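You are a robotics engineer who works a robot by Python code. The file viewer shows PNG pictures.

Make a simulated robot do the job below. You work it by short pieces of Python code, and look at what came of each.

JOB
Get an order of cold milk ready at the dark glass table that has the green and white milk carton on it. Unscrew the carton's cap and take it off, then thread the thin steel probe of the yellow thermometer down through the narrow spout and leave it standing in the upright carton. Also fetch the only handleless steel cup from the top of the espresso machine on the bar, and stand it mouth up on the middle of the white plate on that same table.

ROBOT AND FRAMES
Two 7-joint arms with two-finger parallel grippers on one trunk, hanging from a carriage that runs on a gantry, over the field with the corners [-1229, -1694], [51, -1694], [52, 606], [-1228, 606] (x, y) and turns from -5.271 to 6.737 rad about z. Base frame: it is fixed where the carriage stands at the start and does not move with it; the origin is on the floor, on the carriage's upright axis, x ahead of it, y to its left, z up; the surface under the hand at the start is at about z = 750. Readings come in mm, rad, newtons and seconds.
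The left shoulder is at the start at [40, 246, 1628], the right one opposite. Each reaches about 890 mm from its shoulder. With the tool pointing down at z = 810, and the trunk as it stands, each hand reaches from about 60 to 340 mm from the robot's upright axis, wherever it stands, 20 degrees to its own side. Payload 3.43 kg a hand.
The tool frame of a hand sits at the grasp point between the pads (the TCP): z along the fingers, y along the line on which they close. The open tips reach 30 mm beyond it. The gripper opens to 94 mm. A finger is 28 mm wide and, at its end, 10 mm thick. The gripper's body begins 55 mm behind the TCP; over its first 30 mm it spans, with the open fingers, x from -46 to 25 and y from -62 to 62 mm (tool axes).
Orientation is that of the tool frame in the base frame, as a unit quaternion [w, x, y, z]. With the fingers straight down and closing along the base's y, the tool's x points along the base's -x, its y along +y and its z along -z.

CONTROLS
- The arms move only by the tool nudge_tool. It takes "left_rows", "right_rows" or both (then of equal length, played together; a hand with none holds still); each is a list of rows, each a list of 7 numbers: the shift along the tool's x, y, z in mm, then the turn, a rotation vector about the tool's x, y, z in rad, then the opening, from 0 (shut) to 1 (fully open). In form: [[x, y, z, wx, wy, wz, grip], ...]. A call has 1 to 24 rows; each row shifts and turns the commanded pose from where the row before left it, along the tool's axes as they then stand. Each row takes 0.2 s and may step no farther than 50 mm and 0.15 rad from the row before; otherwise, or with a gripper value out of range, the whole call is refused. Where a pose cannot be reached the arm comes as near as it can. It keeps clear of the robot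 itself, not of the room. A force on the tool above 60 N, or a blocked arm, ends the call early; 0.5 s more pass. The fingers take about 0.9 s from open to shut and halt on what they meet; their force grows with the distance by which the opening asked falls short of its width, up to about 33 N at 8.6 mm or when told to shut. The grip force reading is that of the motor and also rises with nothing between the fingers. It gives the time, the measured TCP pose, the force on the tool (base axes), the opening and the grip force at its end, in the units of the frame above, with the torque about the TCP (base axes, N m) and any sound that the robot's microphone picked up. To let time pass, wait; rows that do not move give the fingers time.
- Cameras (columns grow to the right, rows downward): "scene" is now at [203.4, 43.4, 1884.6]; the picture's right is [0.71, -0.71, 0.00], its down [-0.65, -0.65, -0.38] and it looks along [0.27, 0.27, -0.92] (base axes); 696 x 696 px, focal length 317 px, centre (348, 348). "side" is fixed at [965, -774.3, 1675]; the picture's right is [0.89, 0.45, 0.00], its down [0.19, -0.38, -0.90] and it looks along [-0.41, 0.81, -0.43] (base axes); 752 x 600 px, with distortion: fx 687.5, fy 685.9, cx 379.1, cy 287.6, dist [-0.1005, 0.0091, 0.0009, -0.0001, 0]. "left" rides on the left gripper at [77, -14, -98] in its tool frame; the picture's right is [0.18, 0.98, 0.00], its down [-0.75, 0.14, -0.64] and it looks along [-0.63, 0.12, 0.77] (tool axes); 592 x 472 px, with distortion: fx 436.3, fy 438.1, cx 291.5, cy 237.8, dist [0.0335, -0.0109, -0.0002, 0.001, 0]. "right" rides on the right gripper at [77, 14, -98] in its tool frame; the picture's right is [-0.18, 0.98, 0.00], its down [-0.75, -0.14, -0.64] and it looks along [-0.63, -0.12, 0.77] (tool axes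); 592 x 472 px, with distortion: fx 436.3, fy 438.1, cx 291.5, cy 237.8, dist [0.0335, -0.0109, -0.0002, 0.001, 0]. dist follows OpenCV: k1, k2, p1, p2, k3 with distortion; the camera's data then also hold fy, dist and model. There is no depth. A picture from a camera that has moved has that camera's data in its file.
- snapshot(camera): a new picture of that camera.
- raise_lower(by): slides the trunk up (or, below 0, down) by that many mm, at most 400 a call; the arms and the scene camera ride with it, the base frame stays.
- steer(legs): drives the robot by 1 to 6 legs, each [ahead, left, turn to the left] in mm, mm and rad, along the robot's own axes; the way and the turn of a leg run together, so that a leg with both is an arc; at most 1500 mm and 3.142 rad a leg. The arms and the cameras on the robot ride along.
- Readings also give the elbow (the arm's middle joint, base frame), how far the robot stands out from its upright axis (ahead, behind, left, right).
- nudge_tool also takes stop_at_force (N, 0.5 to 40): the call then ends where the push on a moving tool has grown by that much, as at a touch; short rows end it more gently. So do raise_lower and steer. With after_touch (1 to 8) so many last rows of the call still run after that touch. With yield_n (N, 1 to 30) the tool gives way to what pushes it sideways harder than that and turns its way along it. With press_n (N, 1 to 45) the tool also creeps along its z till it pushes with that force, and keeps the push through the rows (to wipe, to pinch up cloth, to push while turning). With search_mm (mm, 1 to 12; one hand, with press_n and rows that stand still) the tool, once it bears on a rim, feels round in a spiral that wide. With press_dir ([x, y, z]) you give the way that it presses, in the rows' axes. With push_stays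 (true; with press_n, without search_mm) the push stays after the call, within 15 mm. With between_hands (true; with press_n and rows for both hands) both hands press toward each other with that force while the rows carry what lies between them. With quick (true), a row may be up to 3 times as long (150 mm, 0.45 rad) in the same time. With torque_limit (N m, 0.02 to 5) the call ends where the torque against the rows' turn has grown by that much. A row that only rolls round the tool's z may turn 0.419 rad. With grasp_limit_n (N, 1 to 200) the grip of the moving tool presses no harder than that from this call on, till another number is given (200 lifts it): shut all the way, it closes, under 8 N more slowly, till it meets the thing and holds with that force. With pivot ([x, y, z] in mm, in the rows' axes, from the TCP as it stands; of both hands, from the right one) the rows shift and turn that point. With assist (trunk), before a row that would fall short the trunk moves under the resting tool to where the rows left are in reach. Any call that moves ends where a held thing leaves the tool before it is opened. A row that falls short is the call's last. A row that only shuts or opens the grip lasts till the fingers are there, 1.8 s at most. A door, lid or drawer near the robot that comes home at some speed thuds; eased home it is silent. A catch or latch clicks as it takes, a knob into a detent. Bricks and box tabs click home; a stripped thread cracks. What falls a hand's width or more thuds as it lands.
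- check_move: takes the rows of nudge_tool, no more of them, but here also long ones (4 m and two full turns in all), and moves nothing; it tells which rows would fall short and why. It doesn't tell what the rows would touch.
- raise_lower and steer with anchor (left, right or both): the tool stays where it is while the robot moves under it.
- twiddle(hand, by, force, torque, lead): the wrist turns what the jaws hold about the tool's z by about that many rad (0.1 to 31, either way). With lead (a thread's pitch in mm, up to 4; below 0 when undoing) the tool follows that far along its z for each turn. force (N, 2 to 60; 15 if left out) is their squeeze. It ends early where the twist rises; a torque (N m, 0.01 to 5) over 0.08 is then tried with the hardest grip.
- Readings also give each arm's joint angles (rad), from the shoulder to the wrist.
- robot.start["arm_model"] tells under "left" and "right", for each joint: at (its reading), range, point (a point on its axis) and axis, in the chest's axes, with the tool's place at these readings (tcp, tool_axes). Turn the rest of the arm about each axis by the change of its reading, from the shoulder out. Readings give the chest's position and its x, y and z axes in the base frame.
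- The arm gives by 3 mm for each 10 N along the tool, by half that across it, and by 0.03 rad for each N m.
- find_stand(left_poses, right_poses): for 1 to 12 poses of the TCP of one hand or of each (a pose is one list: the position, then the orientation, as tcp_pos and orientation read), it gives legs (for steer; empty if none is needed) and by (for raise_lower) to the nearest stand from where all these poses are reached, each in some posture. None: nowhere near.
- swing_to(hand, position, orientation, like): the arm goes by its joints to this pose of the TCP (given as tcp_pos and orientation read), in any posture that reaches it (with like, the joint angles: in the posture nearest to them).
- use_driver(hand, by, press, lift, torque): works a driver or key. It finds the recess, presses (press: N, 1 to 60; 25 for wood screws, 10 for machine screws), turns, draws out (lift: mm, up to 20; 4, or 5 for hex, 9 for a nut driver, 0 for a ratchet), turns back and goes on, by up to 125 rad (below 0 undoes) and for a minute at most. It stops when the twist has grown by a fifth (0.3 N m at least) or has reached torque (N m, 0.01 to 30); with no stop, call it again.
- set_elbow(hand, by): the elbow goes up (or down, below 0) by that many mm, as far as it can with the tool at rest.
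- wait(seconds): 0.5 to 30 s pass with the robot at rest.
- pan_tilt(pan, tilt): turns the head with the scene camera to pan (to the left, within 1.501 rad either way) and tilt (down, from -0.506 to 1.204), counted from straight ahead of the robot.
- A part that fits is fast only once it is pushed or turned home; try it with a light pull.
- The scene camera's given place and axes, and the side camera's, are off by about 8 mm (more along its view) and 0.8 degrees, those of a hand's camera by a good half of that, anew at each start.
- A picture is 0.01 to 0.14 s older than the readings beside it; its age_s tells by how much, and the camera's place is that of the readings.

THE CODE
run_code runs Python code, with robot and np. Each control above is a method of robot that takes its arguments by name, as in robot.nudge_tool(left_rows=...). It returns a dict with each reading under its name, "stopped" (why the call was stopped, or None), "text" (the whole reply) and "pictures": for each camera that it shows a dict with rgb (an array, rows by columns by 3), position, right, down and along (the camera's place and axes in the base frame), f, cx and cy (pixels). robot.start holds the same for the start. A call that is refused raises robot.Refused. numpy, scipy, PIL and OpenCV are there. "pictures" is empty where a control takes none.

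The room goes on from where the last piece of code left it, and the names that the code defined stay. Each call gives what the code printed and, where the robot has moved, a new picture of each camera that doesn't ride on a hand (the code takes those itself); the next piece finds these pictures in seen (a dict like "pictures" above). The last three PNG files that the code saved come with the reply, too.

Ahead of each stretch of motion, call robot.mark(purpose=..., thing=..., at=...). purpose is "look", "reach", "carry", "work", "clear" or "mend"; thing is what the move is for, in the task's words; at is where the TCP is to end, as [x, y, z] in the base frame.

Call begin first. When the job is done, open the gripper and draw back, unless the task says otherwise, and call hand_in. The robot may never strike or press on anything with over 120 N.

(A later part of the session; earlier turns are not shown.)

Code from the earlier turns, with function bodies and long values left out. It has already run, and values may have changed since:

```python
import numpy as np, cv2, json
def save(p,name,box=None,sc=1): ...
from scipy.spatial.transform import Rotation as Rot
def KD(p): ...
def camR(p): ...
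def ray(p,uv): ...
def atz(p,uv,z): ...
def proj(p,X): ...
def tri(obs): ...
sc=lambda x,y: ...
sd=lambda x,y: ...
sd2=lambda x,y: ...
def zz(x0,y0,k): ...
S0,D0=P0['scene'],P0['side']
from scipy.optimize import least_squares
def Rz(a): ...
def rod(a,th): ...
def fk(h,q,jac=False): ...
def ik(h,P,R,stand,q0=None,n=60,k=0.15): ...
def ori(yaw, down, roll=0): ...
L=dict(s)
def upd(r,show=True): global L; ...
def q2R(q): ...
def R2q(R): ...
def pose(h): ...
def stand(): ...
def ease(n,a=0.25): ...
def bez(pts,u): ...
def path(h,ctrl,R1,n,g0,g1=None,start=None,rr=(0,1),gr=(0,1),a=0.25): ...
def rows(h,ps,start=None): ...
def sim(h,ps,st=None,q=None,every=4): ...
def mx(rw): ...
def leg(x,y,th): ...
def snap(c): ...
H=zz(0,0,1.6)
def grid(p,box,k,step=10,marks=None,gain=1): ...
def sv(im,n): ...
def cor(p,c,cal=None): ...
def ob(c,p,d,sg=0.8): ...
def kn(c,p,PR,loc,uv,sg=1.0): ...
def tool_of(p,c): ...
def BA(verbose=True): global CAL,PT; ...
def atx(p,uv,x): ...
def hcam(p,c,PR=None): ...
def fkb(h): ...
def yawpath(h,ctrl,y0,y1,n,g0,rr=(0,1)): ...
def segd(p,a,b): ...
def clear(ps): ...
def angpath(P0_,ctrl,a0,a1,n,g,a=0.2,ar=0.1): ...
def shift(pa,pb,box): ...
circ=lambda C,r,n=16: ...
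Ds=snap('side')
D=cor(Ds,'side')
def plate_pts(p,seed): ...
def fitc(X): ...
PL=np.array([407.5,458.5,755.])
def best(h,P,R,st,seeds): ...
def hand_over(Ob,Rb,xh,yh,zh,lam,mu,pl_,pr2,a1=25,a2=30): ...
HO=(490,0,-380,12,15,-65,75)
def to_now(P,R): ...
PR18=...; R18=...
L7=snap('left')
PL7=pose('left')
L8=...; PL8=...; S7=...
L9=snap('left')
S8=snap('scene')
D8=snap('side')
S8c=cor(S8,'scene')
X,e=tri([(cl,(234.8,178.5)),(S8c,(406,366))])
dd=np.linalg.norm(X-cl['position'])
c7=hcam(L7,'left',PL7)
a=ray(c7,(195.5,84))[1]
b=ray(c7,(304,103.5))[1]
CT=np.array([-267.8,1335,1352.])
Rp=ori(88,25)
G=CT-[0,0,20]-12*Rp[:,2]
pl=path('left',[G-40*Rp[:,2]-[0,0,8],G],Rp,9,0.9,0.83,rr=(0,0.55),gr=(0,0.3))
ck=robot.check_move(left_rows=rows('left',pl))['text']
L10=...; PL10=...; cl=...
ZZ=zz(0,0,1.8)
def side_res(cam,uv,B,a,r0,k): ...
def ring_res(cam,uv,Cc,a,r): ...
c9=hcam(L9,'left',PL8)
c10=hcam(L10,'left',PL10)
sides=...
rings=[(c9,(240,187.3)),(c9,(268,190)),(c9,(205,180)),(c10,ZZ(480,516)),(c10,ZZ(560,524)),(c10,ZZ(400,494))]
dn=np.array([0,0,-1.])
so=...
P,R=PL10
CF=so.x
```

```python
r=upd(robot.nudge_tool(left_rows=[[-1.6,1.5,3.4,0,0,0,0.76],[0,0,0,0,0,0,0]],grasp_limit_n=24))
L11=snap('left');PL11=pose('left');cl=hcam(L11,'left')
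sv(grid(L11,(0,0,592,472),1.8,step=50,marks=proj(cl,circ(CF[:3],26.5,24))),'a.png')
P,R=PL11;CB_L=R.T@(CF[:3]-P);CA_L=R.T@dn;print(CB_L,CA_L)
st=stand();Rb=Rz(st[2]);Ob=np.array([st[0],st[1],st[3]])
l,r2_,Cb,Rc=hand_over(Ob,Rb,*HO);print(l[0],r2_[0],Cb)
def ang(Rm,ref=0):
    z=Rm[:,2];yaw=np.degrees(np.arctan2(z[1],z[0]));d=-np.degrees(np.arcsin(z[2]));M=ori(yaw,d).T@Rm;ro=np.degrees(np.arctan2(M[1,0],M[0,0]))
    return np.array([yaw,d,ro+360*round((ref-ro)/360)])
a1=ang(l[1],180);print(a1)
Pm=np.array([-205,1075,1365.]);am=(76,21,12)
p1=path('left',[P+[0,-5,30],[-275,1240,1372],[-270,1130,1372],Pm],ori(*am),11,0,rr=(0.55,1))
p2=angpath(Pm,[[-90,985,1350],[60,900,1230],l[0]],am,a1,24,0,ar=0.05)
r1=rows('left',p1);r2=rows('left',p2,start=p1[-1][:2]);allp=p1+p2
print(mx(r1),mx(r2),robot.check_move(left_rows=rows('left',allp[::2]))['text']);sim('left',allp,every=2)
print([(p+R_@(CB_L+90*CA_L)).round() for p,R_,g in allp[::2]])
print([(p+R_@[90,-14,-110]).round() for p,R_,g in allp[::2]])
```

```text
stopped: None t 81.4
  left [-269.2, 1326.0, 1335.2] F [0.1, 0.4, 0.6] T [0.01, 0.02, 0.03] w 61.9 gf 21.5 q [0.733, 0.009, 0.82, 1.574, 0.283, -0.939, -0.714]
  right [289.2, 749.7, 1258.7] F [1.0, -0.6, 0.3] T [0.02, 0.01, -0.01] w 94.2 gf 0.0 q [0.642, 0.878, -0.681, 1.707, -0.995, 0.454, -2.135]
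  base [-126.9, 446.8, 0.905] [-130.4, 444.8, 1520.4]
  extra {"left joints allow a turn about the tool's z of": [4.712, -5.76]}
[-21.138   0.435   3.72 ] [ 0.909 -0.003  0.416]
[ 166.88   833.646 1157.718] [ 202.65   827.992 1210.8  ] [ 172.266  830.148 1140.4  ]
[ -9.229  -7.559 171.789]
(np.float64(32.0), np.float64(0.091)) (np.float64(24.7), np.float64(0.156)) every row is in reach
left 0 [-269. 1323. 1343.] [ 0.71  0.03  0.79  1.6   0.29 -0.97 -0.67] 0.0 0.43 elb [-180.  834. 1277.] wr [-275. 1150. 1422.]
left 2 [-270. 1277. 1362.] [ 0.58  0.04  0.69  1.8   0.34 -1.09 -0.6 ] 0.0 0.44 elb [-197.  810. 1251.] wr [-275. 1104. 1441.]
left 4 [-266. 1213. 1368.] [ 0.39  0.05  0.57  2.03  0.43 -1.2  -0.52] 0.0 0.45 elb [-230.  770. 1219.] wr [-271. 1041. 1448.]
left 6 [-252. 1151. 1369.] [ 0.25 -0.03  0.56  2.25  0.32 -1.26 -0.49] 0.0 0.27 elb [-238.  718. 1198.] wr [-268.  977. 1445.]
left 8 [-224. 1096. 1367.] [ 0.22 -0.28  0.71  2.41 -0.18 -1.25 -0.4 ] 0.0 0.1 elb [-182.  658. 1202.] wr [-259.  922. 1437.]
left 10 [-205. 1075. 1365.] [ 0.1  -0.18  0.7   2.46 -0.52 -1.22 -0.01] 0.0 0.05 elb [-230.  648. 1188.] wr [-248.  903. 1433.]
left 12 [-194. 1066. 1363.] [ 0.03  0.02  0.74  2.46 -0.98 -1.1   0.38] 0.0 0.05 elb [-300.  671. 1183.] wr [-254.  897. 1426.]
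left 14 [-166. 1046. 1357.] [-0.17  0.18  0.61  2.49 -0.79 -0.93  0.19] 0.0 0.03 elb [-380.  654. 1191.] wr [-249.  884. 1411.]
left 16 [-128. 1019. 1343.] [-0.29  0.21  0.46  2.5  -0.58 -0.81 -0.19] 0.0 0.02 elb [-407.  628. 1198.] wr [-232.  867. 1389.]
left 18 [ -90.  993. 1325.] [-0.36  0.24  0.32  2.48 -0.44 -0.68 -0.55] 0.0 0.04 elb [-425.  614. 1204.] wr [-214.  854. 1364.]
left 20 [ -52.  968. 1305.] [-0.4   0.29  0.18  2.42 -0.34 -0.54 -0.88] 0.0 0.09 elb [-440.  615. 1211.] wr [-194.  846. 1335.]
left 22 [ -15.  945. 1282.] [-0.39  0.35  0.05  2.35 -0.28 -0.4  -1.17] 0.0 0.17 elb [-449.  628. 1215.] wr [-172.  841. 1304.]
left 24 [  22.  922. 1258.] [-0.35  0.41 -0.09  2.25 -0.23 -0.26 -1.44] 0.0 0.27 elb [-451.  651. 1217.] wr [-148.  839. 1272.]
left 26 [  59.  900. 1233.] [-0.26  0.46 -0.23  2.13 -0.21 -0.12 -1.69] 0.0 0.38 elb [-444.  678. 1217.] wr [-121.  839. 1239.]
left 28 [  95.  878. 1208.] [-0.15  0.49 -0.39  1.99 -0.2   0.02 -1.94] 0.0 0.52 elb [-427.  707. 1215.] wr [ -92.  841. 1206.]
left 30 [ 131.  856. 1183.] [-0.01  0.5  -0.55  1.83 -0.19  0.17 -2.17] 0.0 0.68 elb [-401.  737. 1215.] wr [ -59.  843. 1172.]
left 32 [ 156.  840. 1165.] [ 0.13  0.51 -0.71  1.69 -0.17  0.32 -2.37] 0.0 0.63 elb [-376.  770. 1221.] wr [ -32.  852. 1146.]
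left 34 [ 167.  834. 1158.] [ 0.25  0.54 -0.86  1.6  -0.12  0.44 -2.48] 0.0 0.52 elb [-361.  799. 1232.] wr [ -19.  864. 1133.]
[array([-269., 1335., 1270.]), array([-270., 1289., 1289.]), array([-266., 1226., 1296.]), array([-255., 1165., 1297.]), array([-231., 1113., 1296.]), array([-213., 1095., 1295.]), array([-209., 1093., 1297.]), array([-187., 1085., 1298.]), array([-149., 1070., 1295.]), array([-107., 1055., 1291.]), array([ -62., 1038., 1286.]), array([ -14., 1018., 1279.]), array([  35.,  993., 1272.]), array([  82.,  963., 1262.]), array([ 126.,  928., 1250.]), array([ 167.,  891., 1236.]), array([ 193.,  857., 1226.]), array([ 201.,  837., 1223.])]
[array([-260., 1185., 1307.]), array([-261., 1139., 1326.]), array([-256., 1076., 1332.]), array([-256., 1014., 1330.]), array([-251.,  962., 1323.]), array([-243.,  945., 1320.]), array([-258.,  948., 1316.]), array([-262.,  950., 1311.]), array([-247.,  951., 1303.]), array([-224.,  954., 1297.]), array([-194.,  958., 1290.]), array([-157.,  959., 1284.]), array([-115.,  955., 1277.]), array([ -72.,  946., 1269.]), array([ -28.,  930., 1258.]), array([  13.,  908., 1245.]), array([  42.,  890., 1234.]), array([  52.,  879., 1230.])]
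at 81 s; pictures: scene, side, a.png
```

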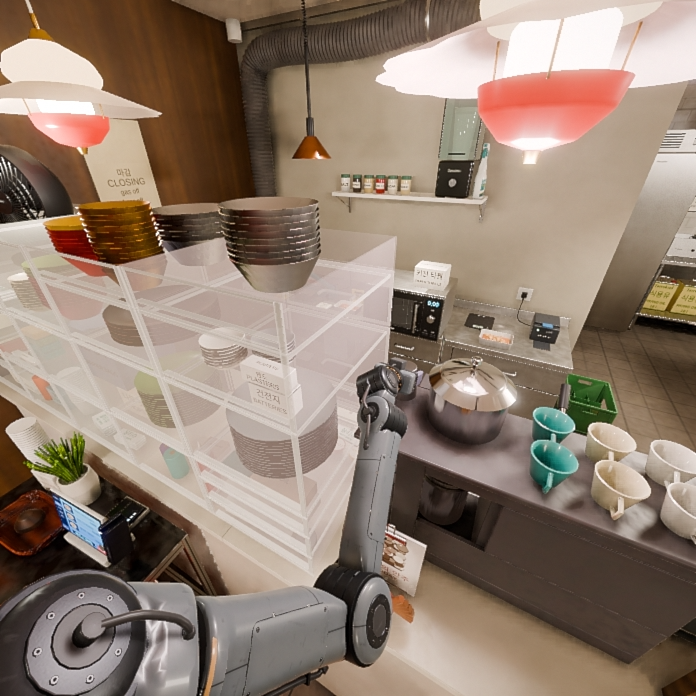

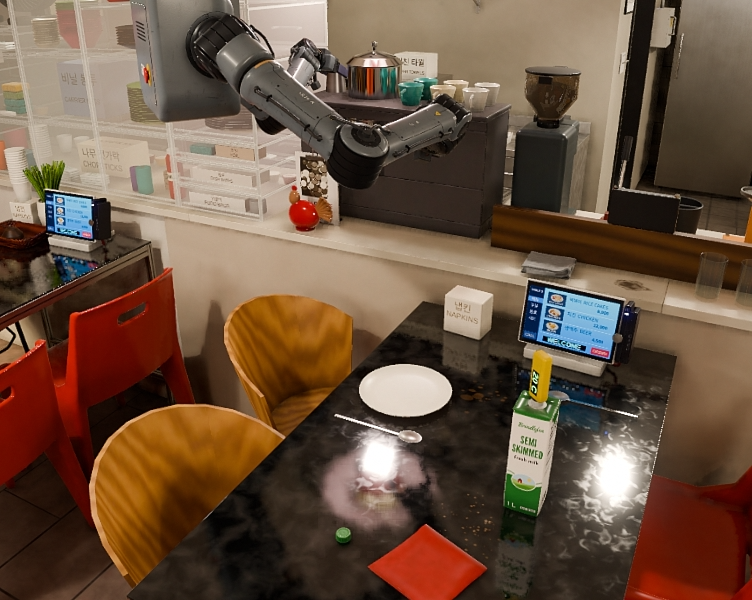

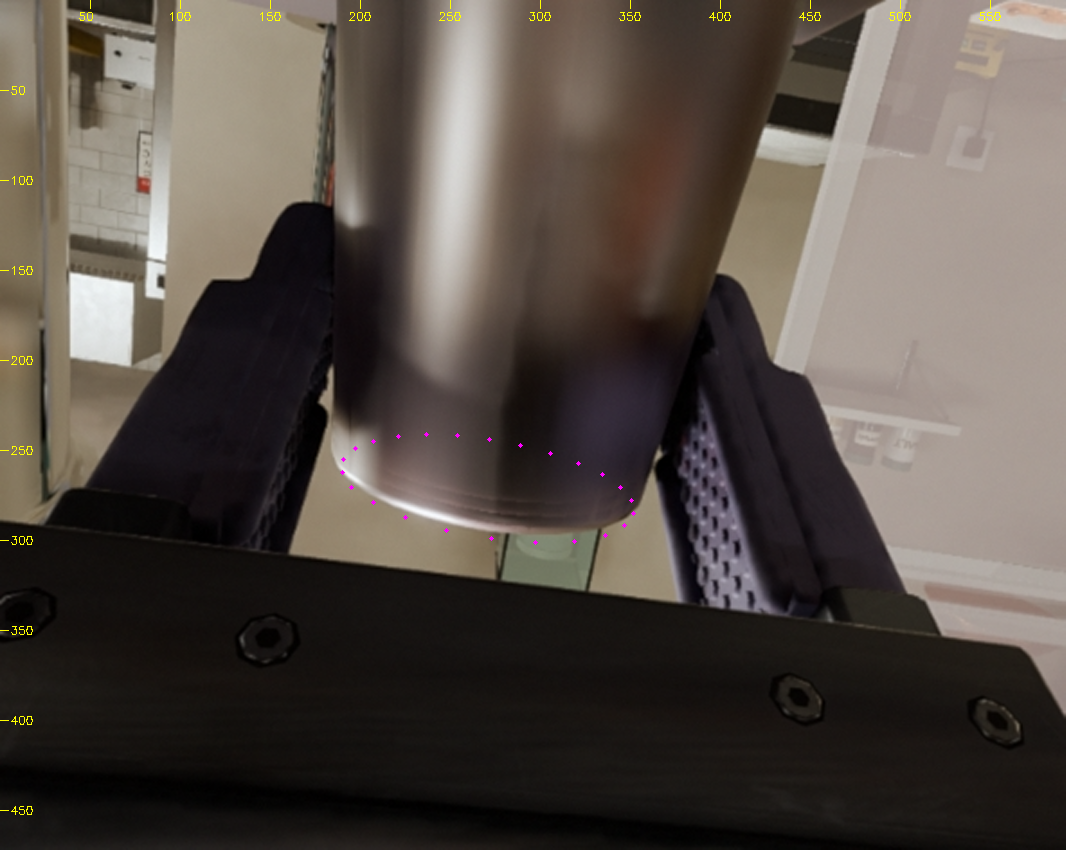

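```python
P,R=pose('left');Pm=np.array([-195,1112,1368.]);am=(76,20,20)
p1=path('left',[P+[0,-5,30],[-275,1240,1372],[-275,1140,1372],Pm],ori(*am),12,0,rr=(0.55,1))
def mk2(P_): return angpath(P_,[[-60,1060,1345],[110,950,1230],l[0]],am,a1,24,0,ar=0.04)
p2=mk2(Pm);r1=rows('left',p1);r2=rows('left',p2,start=p1[-1][:2]);allp=p1+p2
ck=robot.check_move(left_rows=rows('left',allp[1::2]))['text'];print(mx(r1),mx(r2),ck);sim('left',allp,every=3)
M=np.array([(p+R_@(CB_L+90*CA_L)) for p,R_,g in allp]);print(M[::2].round().tolist())
dcl=(np.linalg.norm(M[:,:2]-[-103,1318],axis=1)-99-36).min();print('dome clearance',dcl)
if ck.startswith('every') and dcl>20 and mx(r1)[1]<0.15:
    robot.mark(purpose='carry',thing="handleless steel cup",at=[float(v) for v in l[0].round()])
    r=upd(robot.nudge_tool(left_rows=r1))
    L12=snap('left');cl=hcam(L12,'left',PL11);sv(grid(L12,(0,0,592,472),1.8,step=50,marks=proj(cl,circ(CF[:3],26.5,24))),'a.png')
```

```text
(np.float64(26.8), np.float64(0.112)) (np.float64(25.7), np.float64(0.149)) every row is in reach
left 0 [-269. 1324. 1341.] [ 0.71  0.03  0.79  1.59  0.28 -0.96 -0.67] 0.0 0.43 elb [-179.  834. 1278.] wr [-274. 1151. 1420.]
left 3 [-270. 1263. 1364.] [ 0.53  0.04  0.66  1.85  0.34 -1.12 -0.56] 0.0 0.45 elb [-207.  801. 1242.] wr [-275. 1090. 1444.]
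left 6 [-258. 1184. 1370.] [ 0.3   0.04  0.54  2.14  0.36 -1.23 -0.46] 0.0 0.38 elb [-246.  746. 1206.] wr [-268. 1010. 1447.]
left 9 [-215. 1122. 1369.] [ 0.17 -0.11  0.63  2.33 -0.2  -1.21 -0.33] 0.0 0.18 elb [-232.  682. 1191.] wr [-250.  947. 1436.]
left 12 [-191. 1110. 1367.] [ 0.08  0.02  0.61  2.34 -0.53 -1.15 -0.03] 0.0 0.17 elb [-286.  686. 1185.] wr [-241.  938. 1430.]
left 15 [-149. 1093. 1357.] [-0.07  0.25  0.52  2.34 -0.65 -0.93 -0.05] 0.0 0.18 elb [-373.  692. 1194.] wr [-233.  930. 1409.]
left 18 [ -84. 1060. 1333.] [-0.18  0.35  0.29  2.32 -0.41 -0.73 -0.48] 0.0 0.2 elb [-414.  684. 1205.] wr [-199.  914. 1373.]
left 21 [ -23. 1023. 1303.] [-0.21  0.43  0.08  2.25 -0.27 -0.53 -0.89] 0.0 0.26 elb [-433.  690. 1214.] wr [-165.  901. 1332.]
left 24 [  34.  983. 1270.] [-0.17  0.5  -0.13  2.15 -0.19 -0.32 -1.28] 0.0 0.37 elb [-437.  709. 1220.] wr [-131.  889. 1286.]
left 27 [  85.  939. 1233.] [-0.09  0.53 -0.34  2.01 -0.14 -0.11 -1.65] 0.0 0.51 elb [-425.  732. 1222.] wr [ -94.  878. 1238.]
left 30 [ 131.  889. 1196.] [ 0.04  0.54 -0.56  1.84 -0.12  0.11 -2.01] 0.0 0.67 elb [-401.  756. 1222.] wr [ -57.  864. 1189.]
left 33 [ 161.  845. 1165.] [ 0.19  0.54 -0.79  1.67 -0.09  0.32 -2.32] 0.0 0.68 elb [-374.  785. 1228.] wr [ -28.  856. 1146.]
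left 35 [ 167.  834. 1158.] [ 0.29  0.56 -0.93  1.6  -0.05  0.45 -2.44] 0.0 0.56 elb [-361.  808. 1239.] wr [ -19.  864. 1133.]
[[-269.0, 1336.0, 1269.0], [-271.0, 1301.0, 1287.0], [-269.0, 1249.0, 1295.0], [-261.0, 1197.0, 1298.0], [-243.0, 1156.0, 1300.0], [-216.0, 1137.0, 1300.0], [-209.0, 1137.0, 1301.0], [-191.0, 1139.0, 1304.0], [-152.0, 1132.0, 1302.0], [-105.0, 1121.0, 1298.0], [-57.0, 1105.0, 1293.0], [-8.0, 1083.0, 1287.0], [41.0, 1055.0, 1279.0], [87.0, 1021.0, 1270.0], [129.0, 979.0, 1259.0], [165.0, 932.0, 1245.0], [191.0, 883.0, 1231.0], [200.0, 846.0, 1224.0]]
dome clearance 31.971616919841097
stopped: None t 85.1
  left [-195.3, 1111.8, 1370.6] F [0.9, -0.2, -1.0] T [0.01, 0.04, 0.03] w 61.9 gf 21.3 q [0.159, -0.113, 0.593, 2.347, -0.264, -1.213, -0.325]
  right [289.5, 749.7, 1258.8] F [-0.7, 1.1, 0.0] T [-0.01, 0.01, 0.0] w 94.2 gf 0.1 q [0.644, 0.878, -0.681, 1.707, -0.995, 0.454, -2.133]
  base [-126.9, 446.8, 0.905] [-130.2, 444.8, 1519.9]
  extra {"left joints allow a turn about the tool's z of": [4.538, -0.175]}
at 85 s; pictures: scene, side, a.png
```

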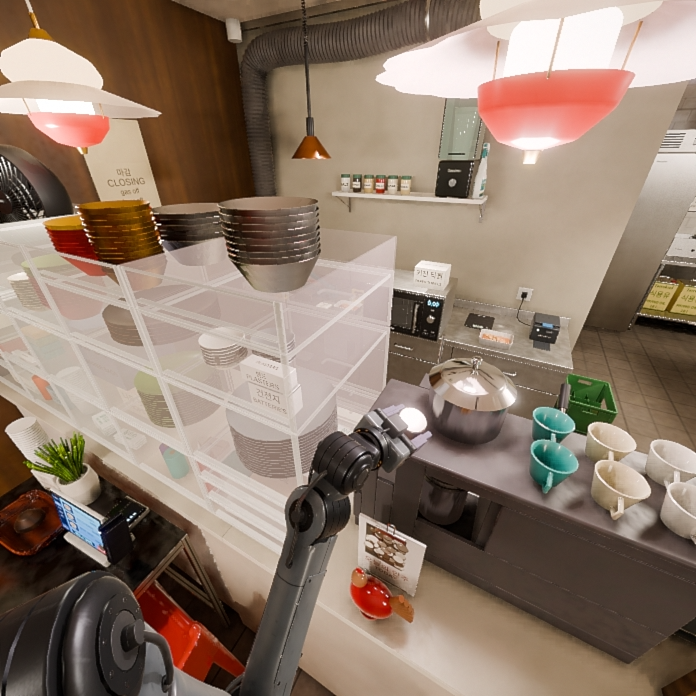

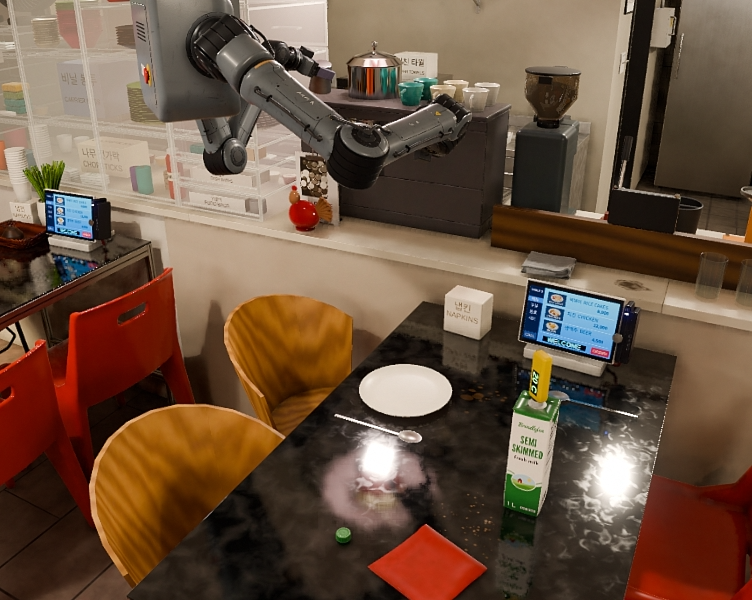

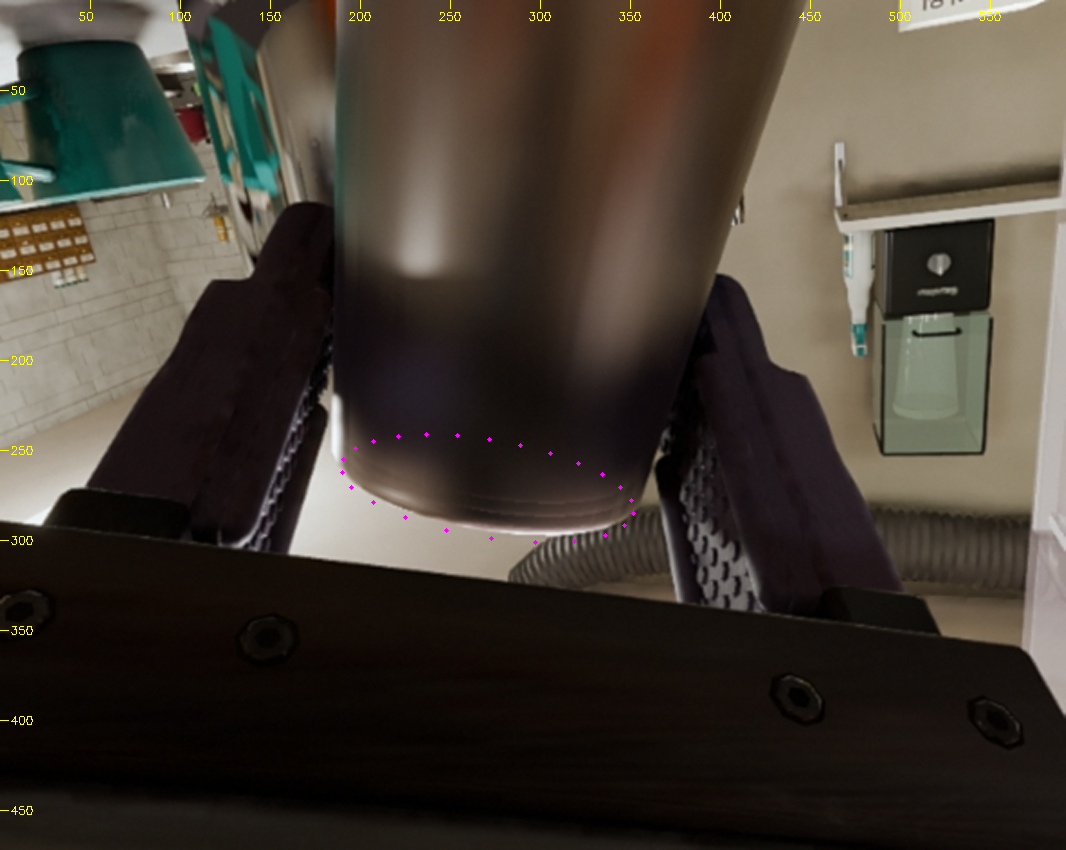

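```python
P,R=pose('left');a0=ang(R,20)
p2=angpath(P,[[-60,1052,1365],[110,950,1235],l[0]],a0,a1,24,0,ar=0.035)
r2=rows('left',p2);ck=robot.check_move(left_rows=r2)['text'];print(mx(r2),ck)
if ck.startswith('every') and mx(r2)[1]<0.15:
    r=upd(robot.nudge_tool(left_rows=r2))
    r=upd(robot.pan_tilt(pan=-0.5,tilt=1.15),False)
    L13=snap('left');R20=snap('right');PL13=pose('left');PR20=pose('right');S10=snap('scene')
    P,R=PL13;B=P+R@CB_L;a=R@CA_L
    def ring(Cc,a,r,n=24):
        e1=np.cross(a,[0.3,0.5,0.1]);e1/=np.linalg.norm(e1);e2=np.cross(a,e1);return [Cc+r*(np.cos(t)*e1+np.sin(t)*e2) for t in np.linspace(0,2*np.pi,n,endpoint=False)]
    pts=ring(B,a,27)+ring(B+90*a,a,35.8)
    sv(grid(L13,(0,0,592,472),1.8,step=50,marks=proj(hcam(L13,'left'),pts)),'a.png')
    sv(grid(R20,(0,0,592,472),1.8,step=50,marks=proj(hcam(R20,'right'),pts)),'b.png')
    u,v=proj(cor(S10,'scene'),B+45*a).astype(int);sv(grid(S10,(u-80,v-60,u+100,v+60),6,marks=proj(cor(S10,'scene'),pts)),'c.png')
```

```text
(np.float64(25.9), np.float64(0.149)) every row is in reach
stopped: None t 90.6
  left [166.9, 836.8, 1156.3] F [-0.5, -0.3, 0.2] T [-0.01, -0.03, 0.0] w 61.9 gf 22.4 q [0.058, 0.194, -0.274, 1.52, -0.78, 0.312, -2.889]
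  right [289.3, 749.7, 1258.6] F [0.4, 0.1, -0.9] T [-0.04, -0.02, -0.02] w 94.2 gf 0.0 q [0.642, 0.878, -0.681, 1.707, -0.995, 0.454, -2.133]
  base [-126.9, 446.8, 0.905] [-130.4, 444.8, 1520.1]
  extra {"left joints allow a turn about the tool's z of": [1.222, -3.142]}
at 93 s; pictures: scene, side, a.png, b.png, c.png
```

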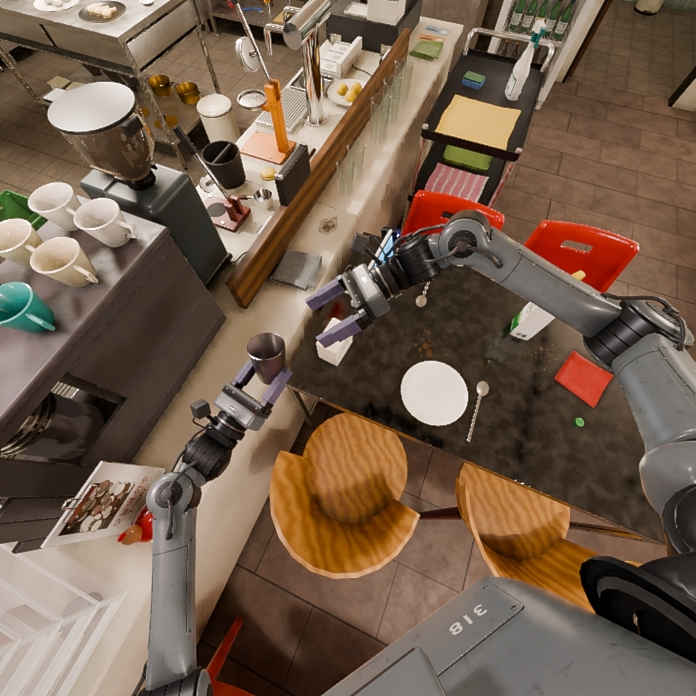

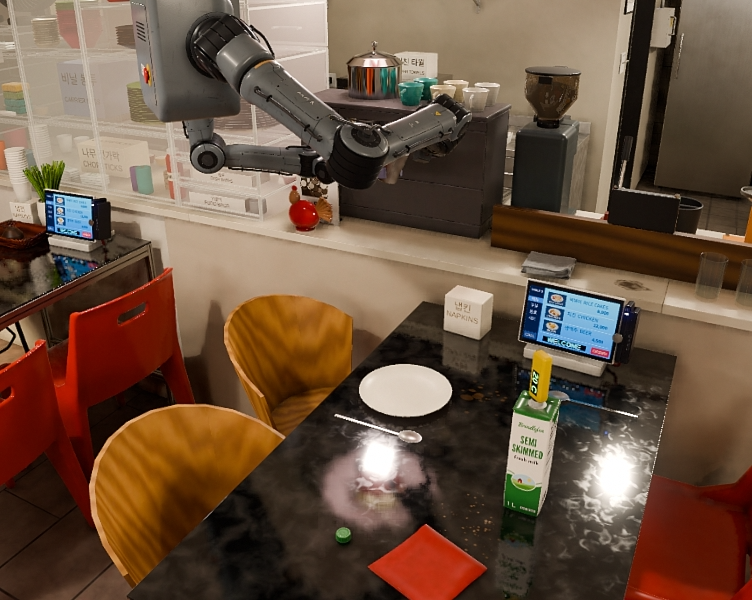

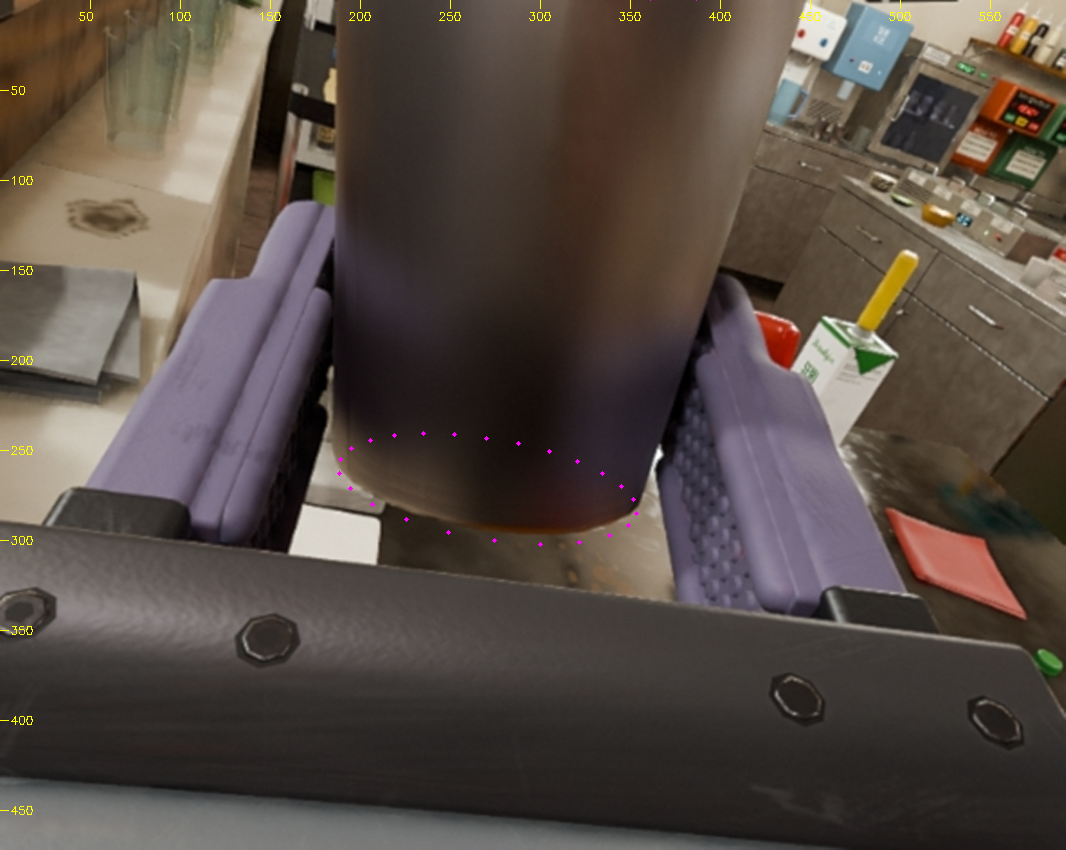

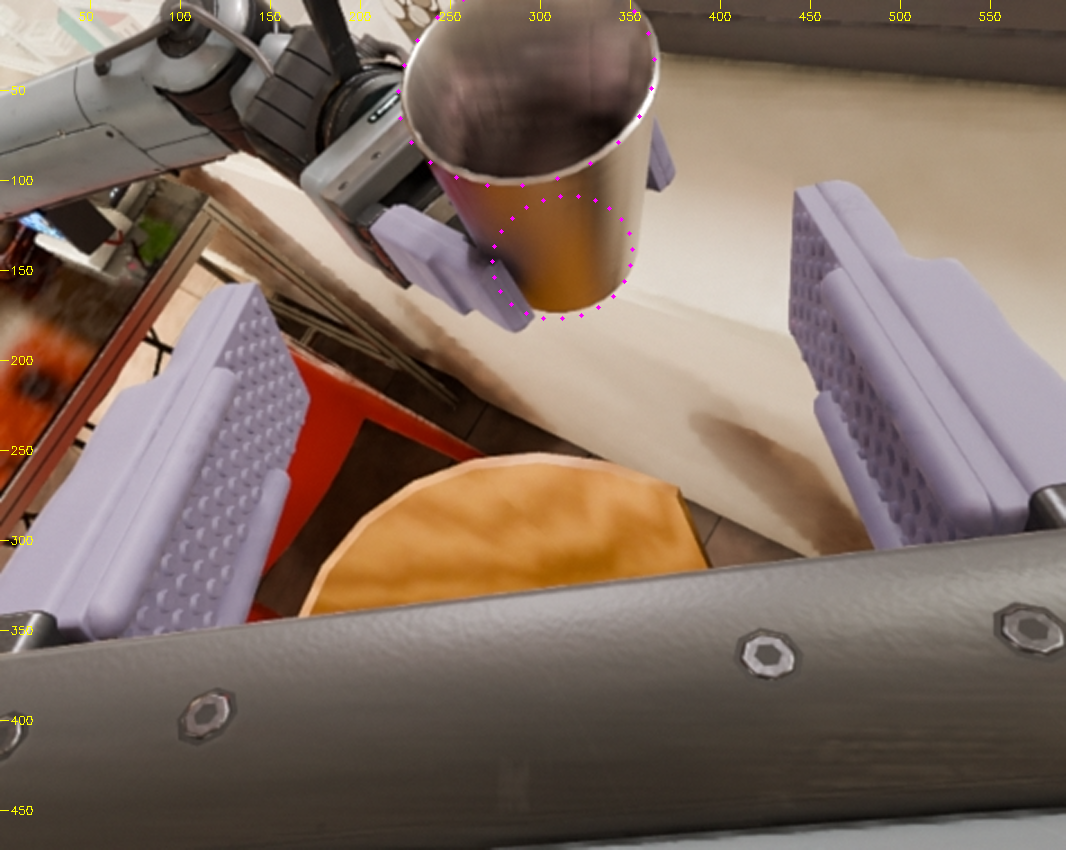

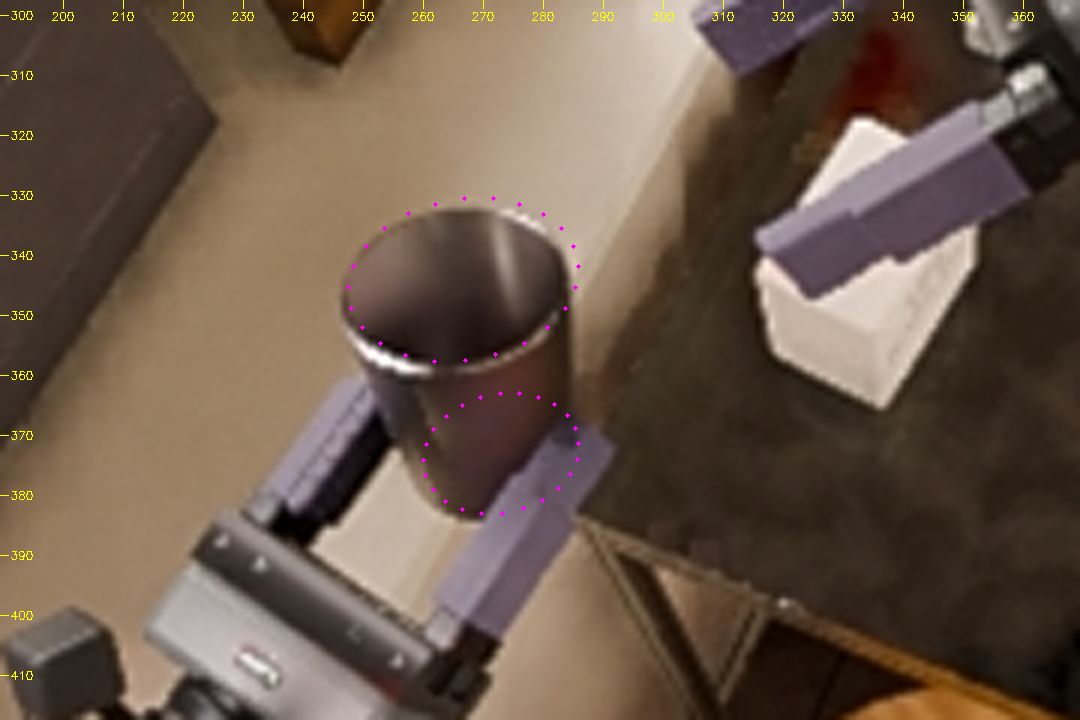

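```python
P,R=PL13;B=P+R@(CB_L+[1.0,-0.3,-0.8]);a=R@CA_L
Pr,Rr=pose('right');hdir=Rr[:,2]-a*(a@Rr[:,2]);hdir/=np.linalg.norm(hdir)
Rcup=np.array([hdir,np.cross(a,hdir),a]).T;Rg=Rcup@ori(0,30,180);Gg=B+70*a-10*Rg[:,2]
def fing(P_,R_,w): return np.array([P_+R_@[x,sg*(w/2+t),z] for sg in(-1,1) for x in np.linspace(-14,14,8) for z in np.linspace(-50,30,21) for t in ((0,5,10) if z>8 else (0,9,18))])
from scipy.spatial.distance import cdist
print('finger gap',[cdist(fing(P,R,62),fing(Gg,Rg,w)).min() for w in (94,71)],Gg,Rot.from_matrix(Rr.T@Rg).as_rotvec())
ps=path('right',[Gg-50*Rg[:,2],Gg],Rg,9,1,rr=(0,0.6))
ck=robot.check_move(right_rows=rows('right',ps))['text'];print(ck)
for z in (762,766,770):
  for nm,cc,seed in [('R18',hcam(R18,'right',PR18),(310,150)),('S10',cor(S10,'scene'),(434,393)),('D',D,(405,390))]:
    if nm=='D': cc=cor(D0,'side')
    print(z,nm,fitc(np.array([atz(cc,uv,z) for uv in plate_pts(cc,seed)])))
for ph in (20,40,60,80):
    Rq=ori(ph,30,180);o_=best('right',PL+[0,0,70]-10*Rq[:,2],Rq,stand(),[[0.3,0.6,-0.5,1.3,-0.3,0,-2.2]]);print(ph,o_[:3],o_[3][3].round())
if ck.startswith('every'):
    robot.mark(purpose='reach',thing="handleless steel cup (pass to the right hand)",at=[float(v) for v in Gg.round()])
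    r=upd(robot.nudge_tool(right_rows=rows('right',ps)))
    R21=snap('right');PR21=pose('right');pts=ring(B,a,27)+ring(B+89*a,a,35.7)
    sv(grid(R21,(0,0,592,472),1.8,step=50,marks=proj(hcam(R21,'right'),pts)),'a.png');print(PR21[1].T@(B+70*a-PR21[0]))
    S11=snap('scene');sv(grid(S11,(200,280,380,420),6),'b.png')
```

```text
finger gap [np.float64(13.071513137751193), np.float64(7.3133834714222)] [ 200.601  832.453 1207.268] [-0.    -0.009 -0.005]
every row is in reach
762 R18 (array([410.003, 464.893, 109.654]), np.float64(0.5697600819846597))
762 S10 (array([411.649, 456.134, 108.399]), np.float64(0.9357430629299409))
762 D (array([406.176, 462.954, 107.398]), np.float64(1.1105570355557983))
766 R18 (array([411.948, 461.38 , 108.595]), np.float64(0.5642533159555008))
766 S10 (array([410.129, 456.686, 107.969]), np.float64(0.9320232304036016))
766 D (array([408.621, 457.533, 106.924]), np.float64(1.1056466251313017))
770 R18 (array([413.894, 457.866, 107.536]), np.float64(0.5587466239415029))
770 S10 (array([408.61 , 457.237, 107.539]), np.float64(0.9283035260210301))
770 D (array([411.066, 452.112, 106.45 ]), np.float64(1.1007363179128031))
20 (array([-0.241,  0.343, -0.534,  1.047,  0.789, -0.11 , -2.265]), np.float64(3.118513099399689e-13), np.float64(0.67709087985735)) [ 134.  223. 1199.]
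40 (array([-0.28 ,  0.499, -0.58 ,  1.07 ,  0.591,  0.109, -2.282]), np.float64(5.301313117707407e-13), np.float64(0.7196450333253983)) [ 167.  187. 1219.]
60 (array([-0.236,  0.63 , -0.658,  1.002,  0.406,  0.368, -2.325]), np.float64(3.0931602632968765e-13), np.float64(0.6769064179251187)) [ 207.  177. 1237.]
80 (array([-0.085,  0.717, -0.838,  0.839,  0.255,  0.656, -2.389]), np.float64(2.546989463059634e-13), np.float64(0.6129635042120674)) [ 248.  196. 1249.]
stopped: None t 94.9
  left [167.2, 836.6, 1156.7] F [0.0, -0.1, 0.1] T [-0.01, 0.01, -0.03] w 61.9 gf 21.8 q [0.058, 0.194, -0.274, 1.524, -0.78, 0.309, -2.885]
  right [200.5, 830.6, 1206.4] F [-0.1, 1.3, -0.3] T [-0.02, 0.02, 0.02] w 94.2 gf 0.0 q [0.677, 0.614, -0.836, 1.599, -0.897, 0.241, -2.175]
  base [-126.9, 446.8, 0.905] [-130.4, 444.7, 1520.1]
  extra {"right joints allow a turn about the tool's z of": [5.411, -1.571]}
[ 1.647  0.92  10.797]
at 95 s; pictures: scene, side, a.png, b.png
```

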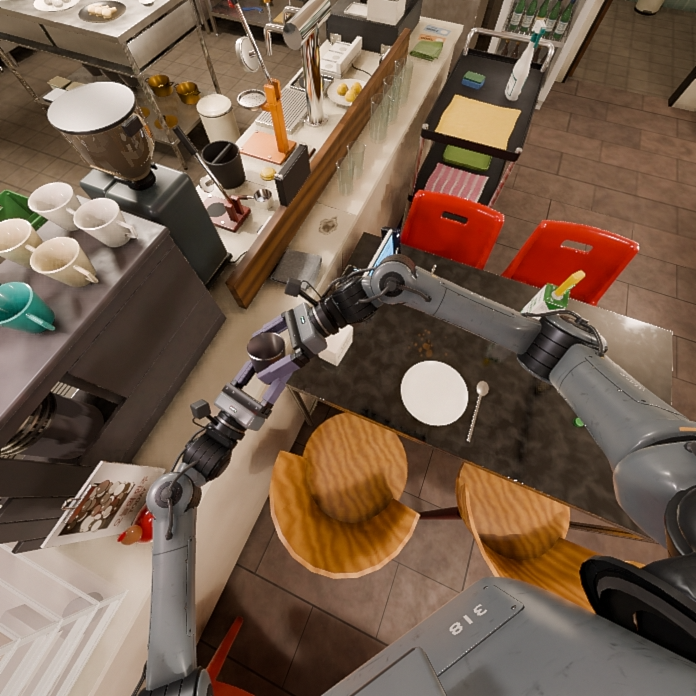

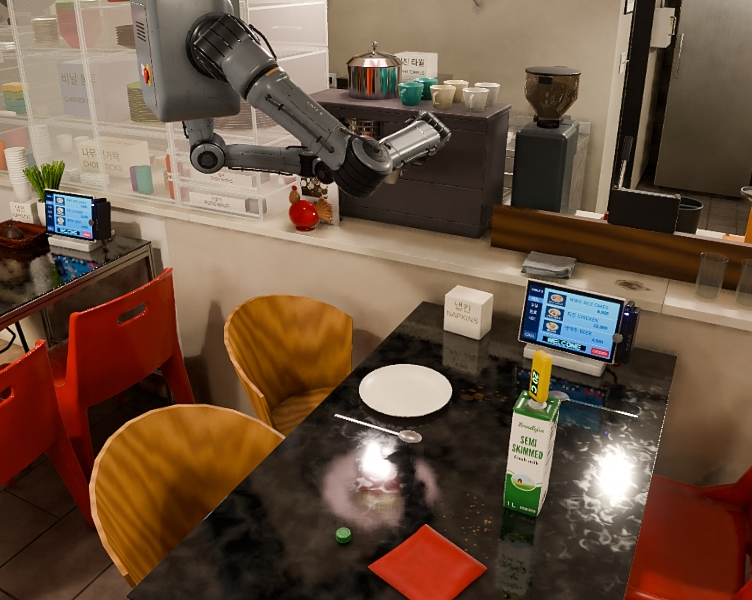

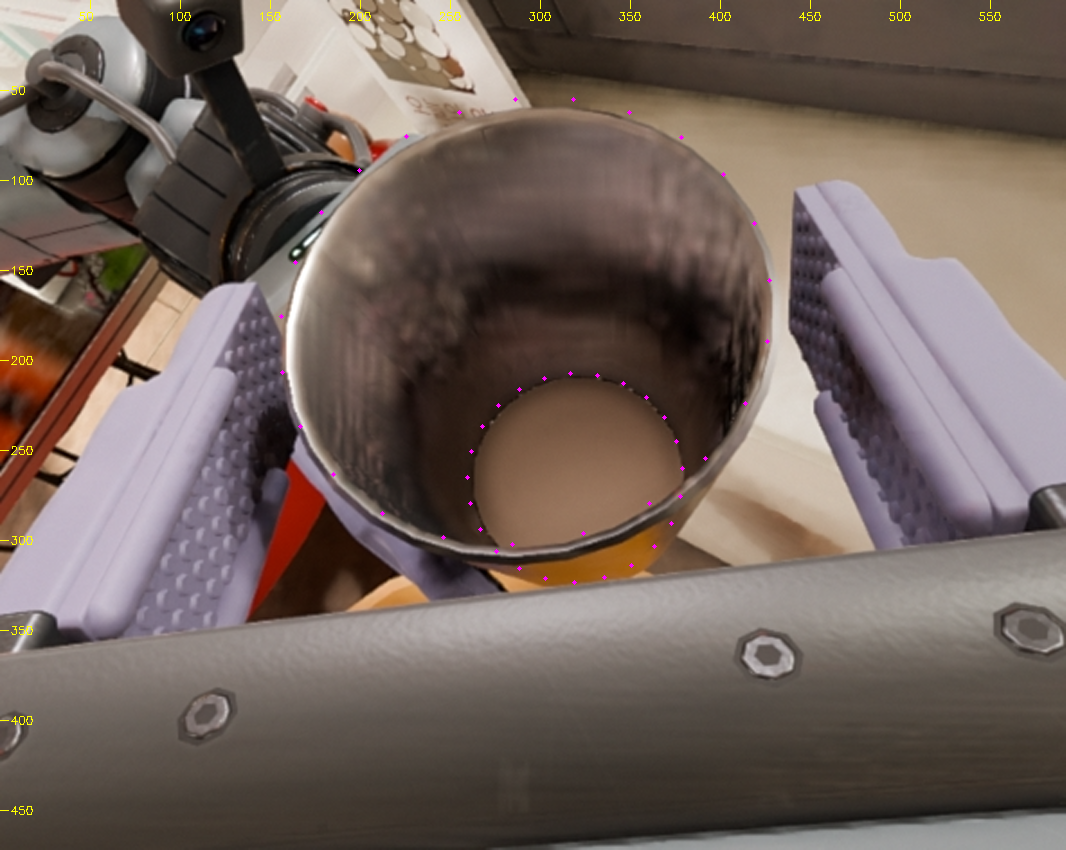

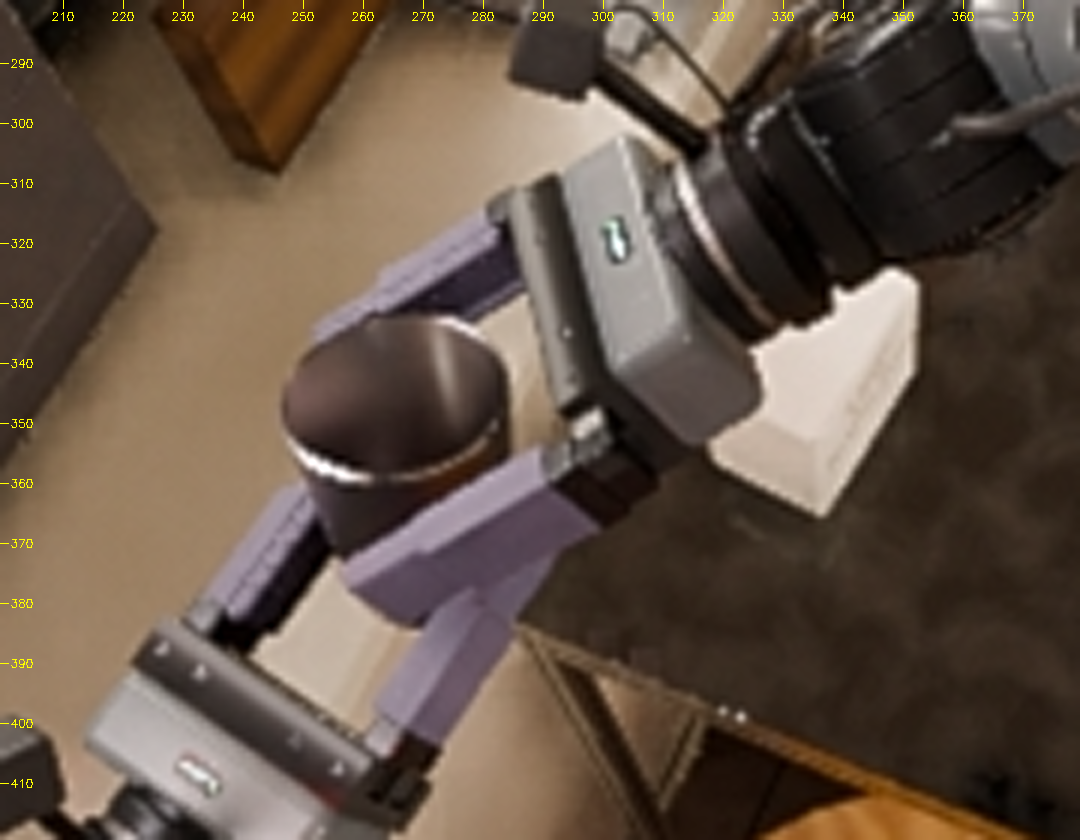

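```python
r=upd(robot.nudge_tool(right_rows=[[0,0.8,0,0,0,0,0.9],[0,0,0,0,0,0,0]],grasp_limit_n=20))
Pl,Rl=pose('left');Pr,Rr=pose('right')
print([cdist(fing(Pl-d*Rl[:,2],Rl,w),fing(Pr,Rr,70)).min().round(1) for w,d in ((62,0),(72,0),(84,0),(84,10),(84,25),(84,45))])
if 66<L['right_grip_width']<74 and L['right_grip_force']>12:
    robot.mark(purpose='clear',thing="handleless steel cup (left hand lets go)",at=[float(v) for v in Pl.round()])
    r=upd(robot.nudge_tool(left_rows=[[0,0,0,0,0,0,0.9]]))
R22=snap('right');PR22=pose('right')
sv(grid(R22,(100,30,492,350),3,step=20,marks=proj(hcam(R22,'right'),pts)),'a.png')
L14=snap('left');PL14=pose('left');sv(grid(L14,(0,0,592,472),1.8,step=50,marks=proj(hcam(L14,'left'),pts)),'b.png')
```

```text
stopped: None t 96.8
  left [166.7, 835.4, 1157.4] F [-0.6, -1.2, 0.0] T [0.09, 0.04, -0.06] w 61.9 gf 22.1 q [0.058, 0.194, -0.276, 1.524, -0.782, 0.309, -2.887]
  right [201.0, 832.4, 1205.3] F [-0.2, 1.0, -0.6] T [0.01, -0.03, 0.0] w 73.8 gf 19.0 q [0.679, 0.614, -0.836, 1.597, -0.897, 0.243, -2.176]
  base [-126.9, 446.8, 0.905] [-130.4, 444.7, 1520.1]
  extra {"right joints allow a turn about the tool's z of": [5.411, -1.571]}
[np.float64(6.3), np.float64(6.3), np.float64(9.0), np.float64(17.5), np.float64(26.0), np.float64(27.6)]
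stopped: None t 97.6
  left [166.7, 835.7, 1157.5] F [0.1, 0.0, -0.6] T [-0.01, -0.03, 0.02] w 84.6 gf 0.0 q [0.058, 0.195, -0.276, 1.524, -0.782, 0.309, -2.887]
  right [201.1, 831.9, 1204.9] F [0.6, 0.0, -0.2] T [-0.01, -0.01, 0.01] w 73.8 gf 19.6 q [0.677, 0.614, -0.836, 1.599, -0.897, 0.243, -2.176]
  base [-126.9, 446.8, 0.905] [-130.4, 444.8, 1520.1]
  extra {'left_mean force': [0.25, -0.52, -0.24], 'right_mean force': [-0.43, 0.54, -0.18], "left joints allow a turn about the tool's z of": [1.222, -3.142]}
at 98 s; pictures: scene, side, a.png, b.png
```

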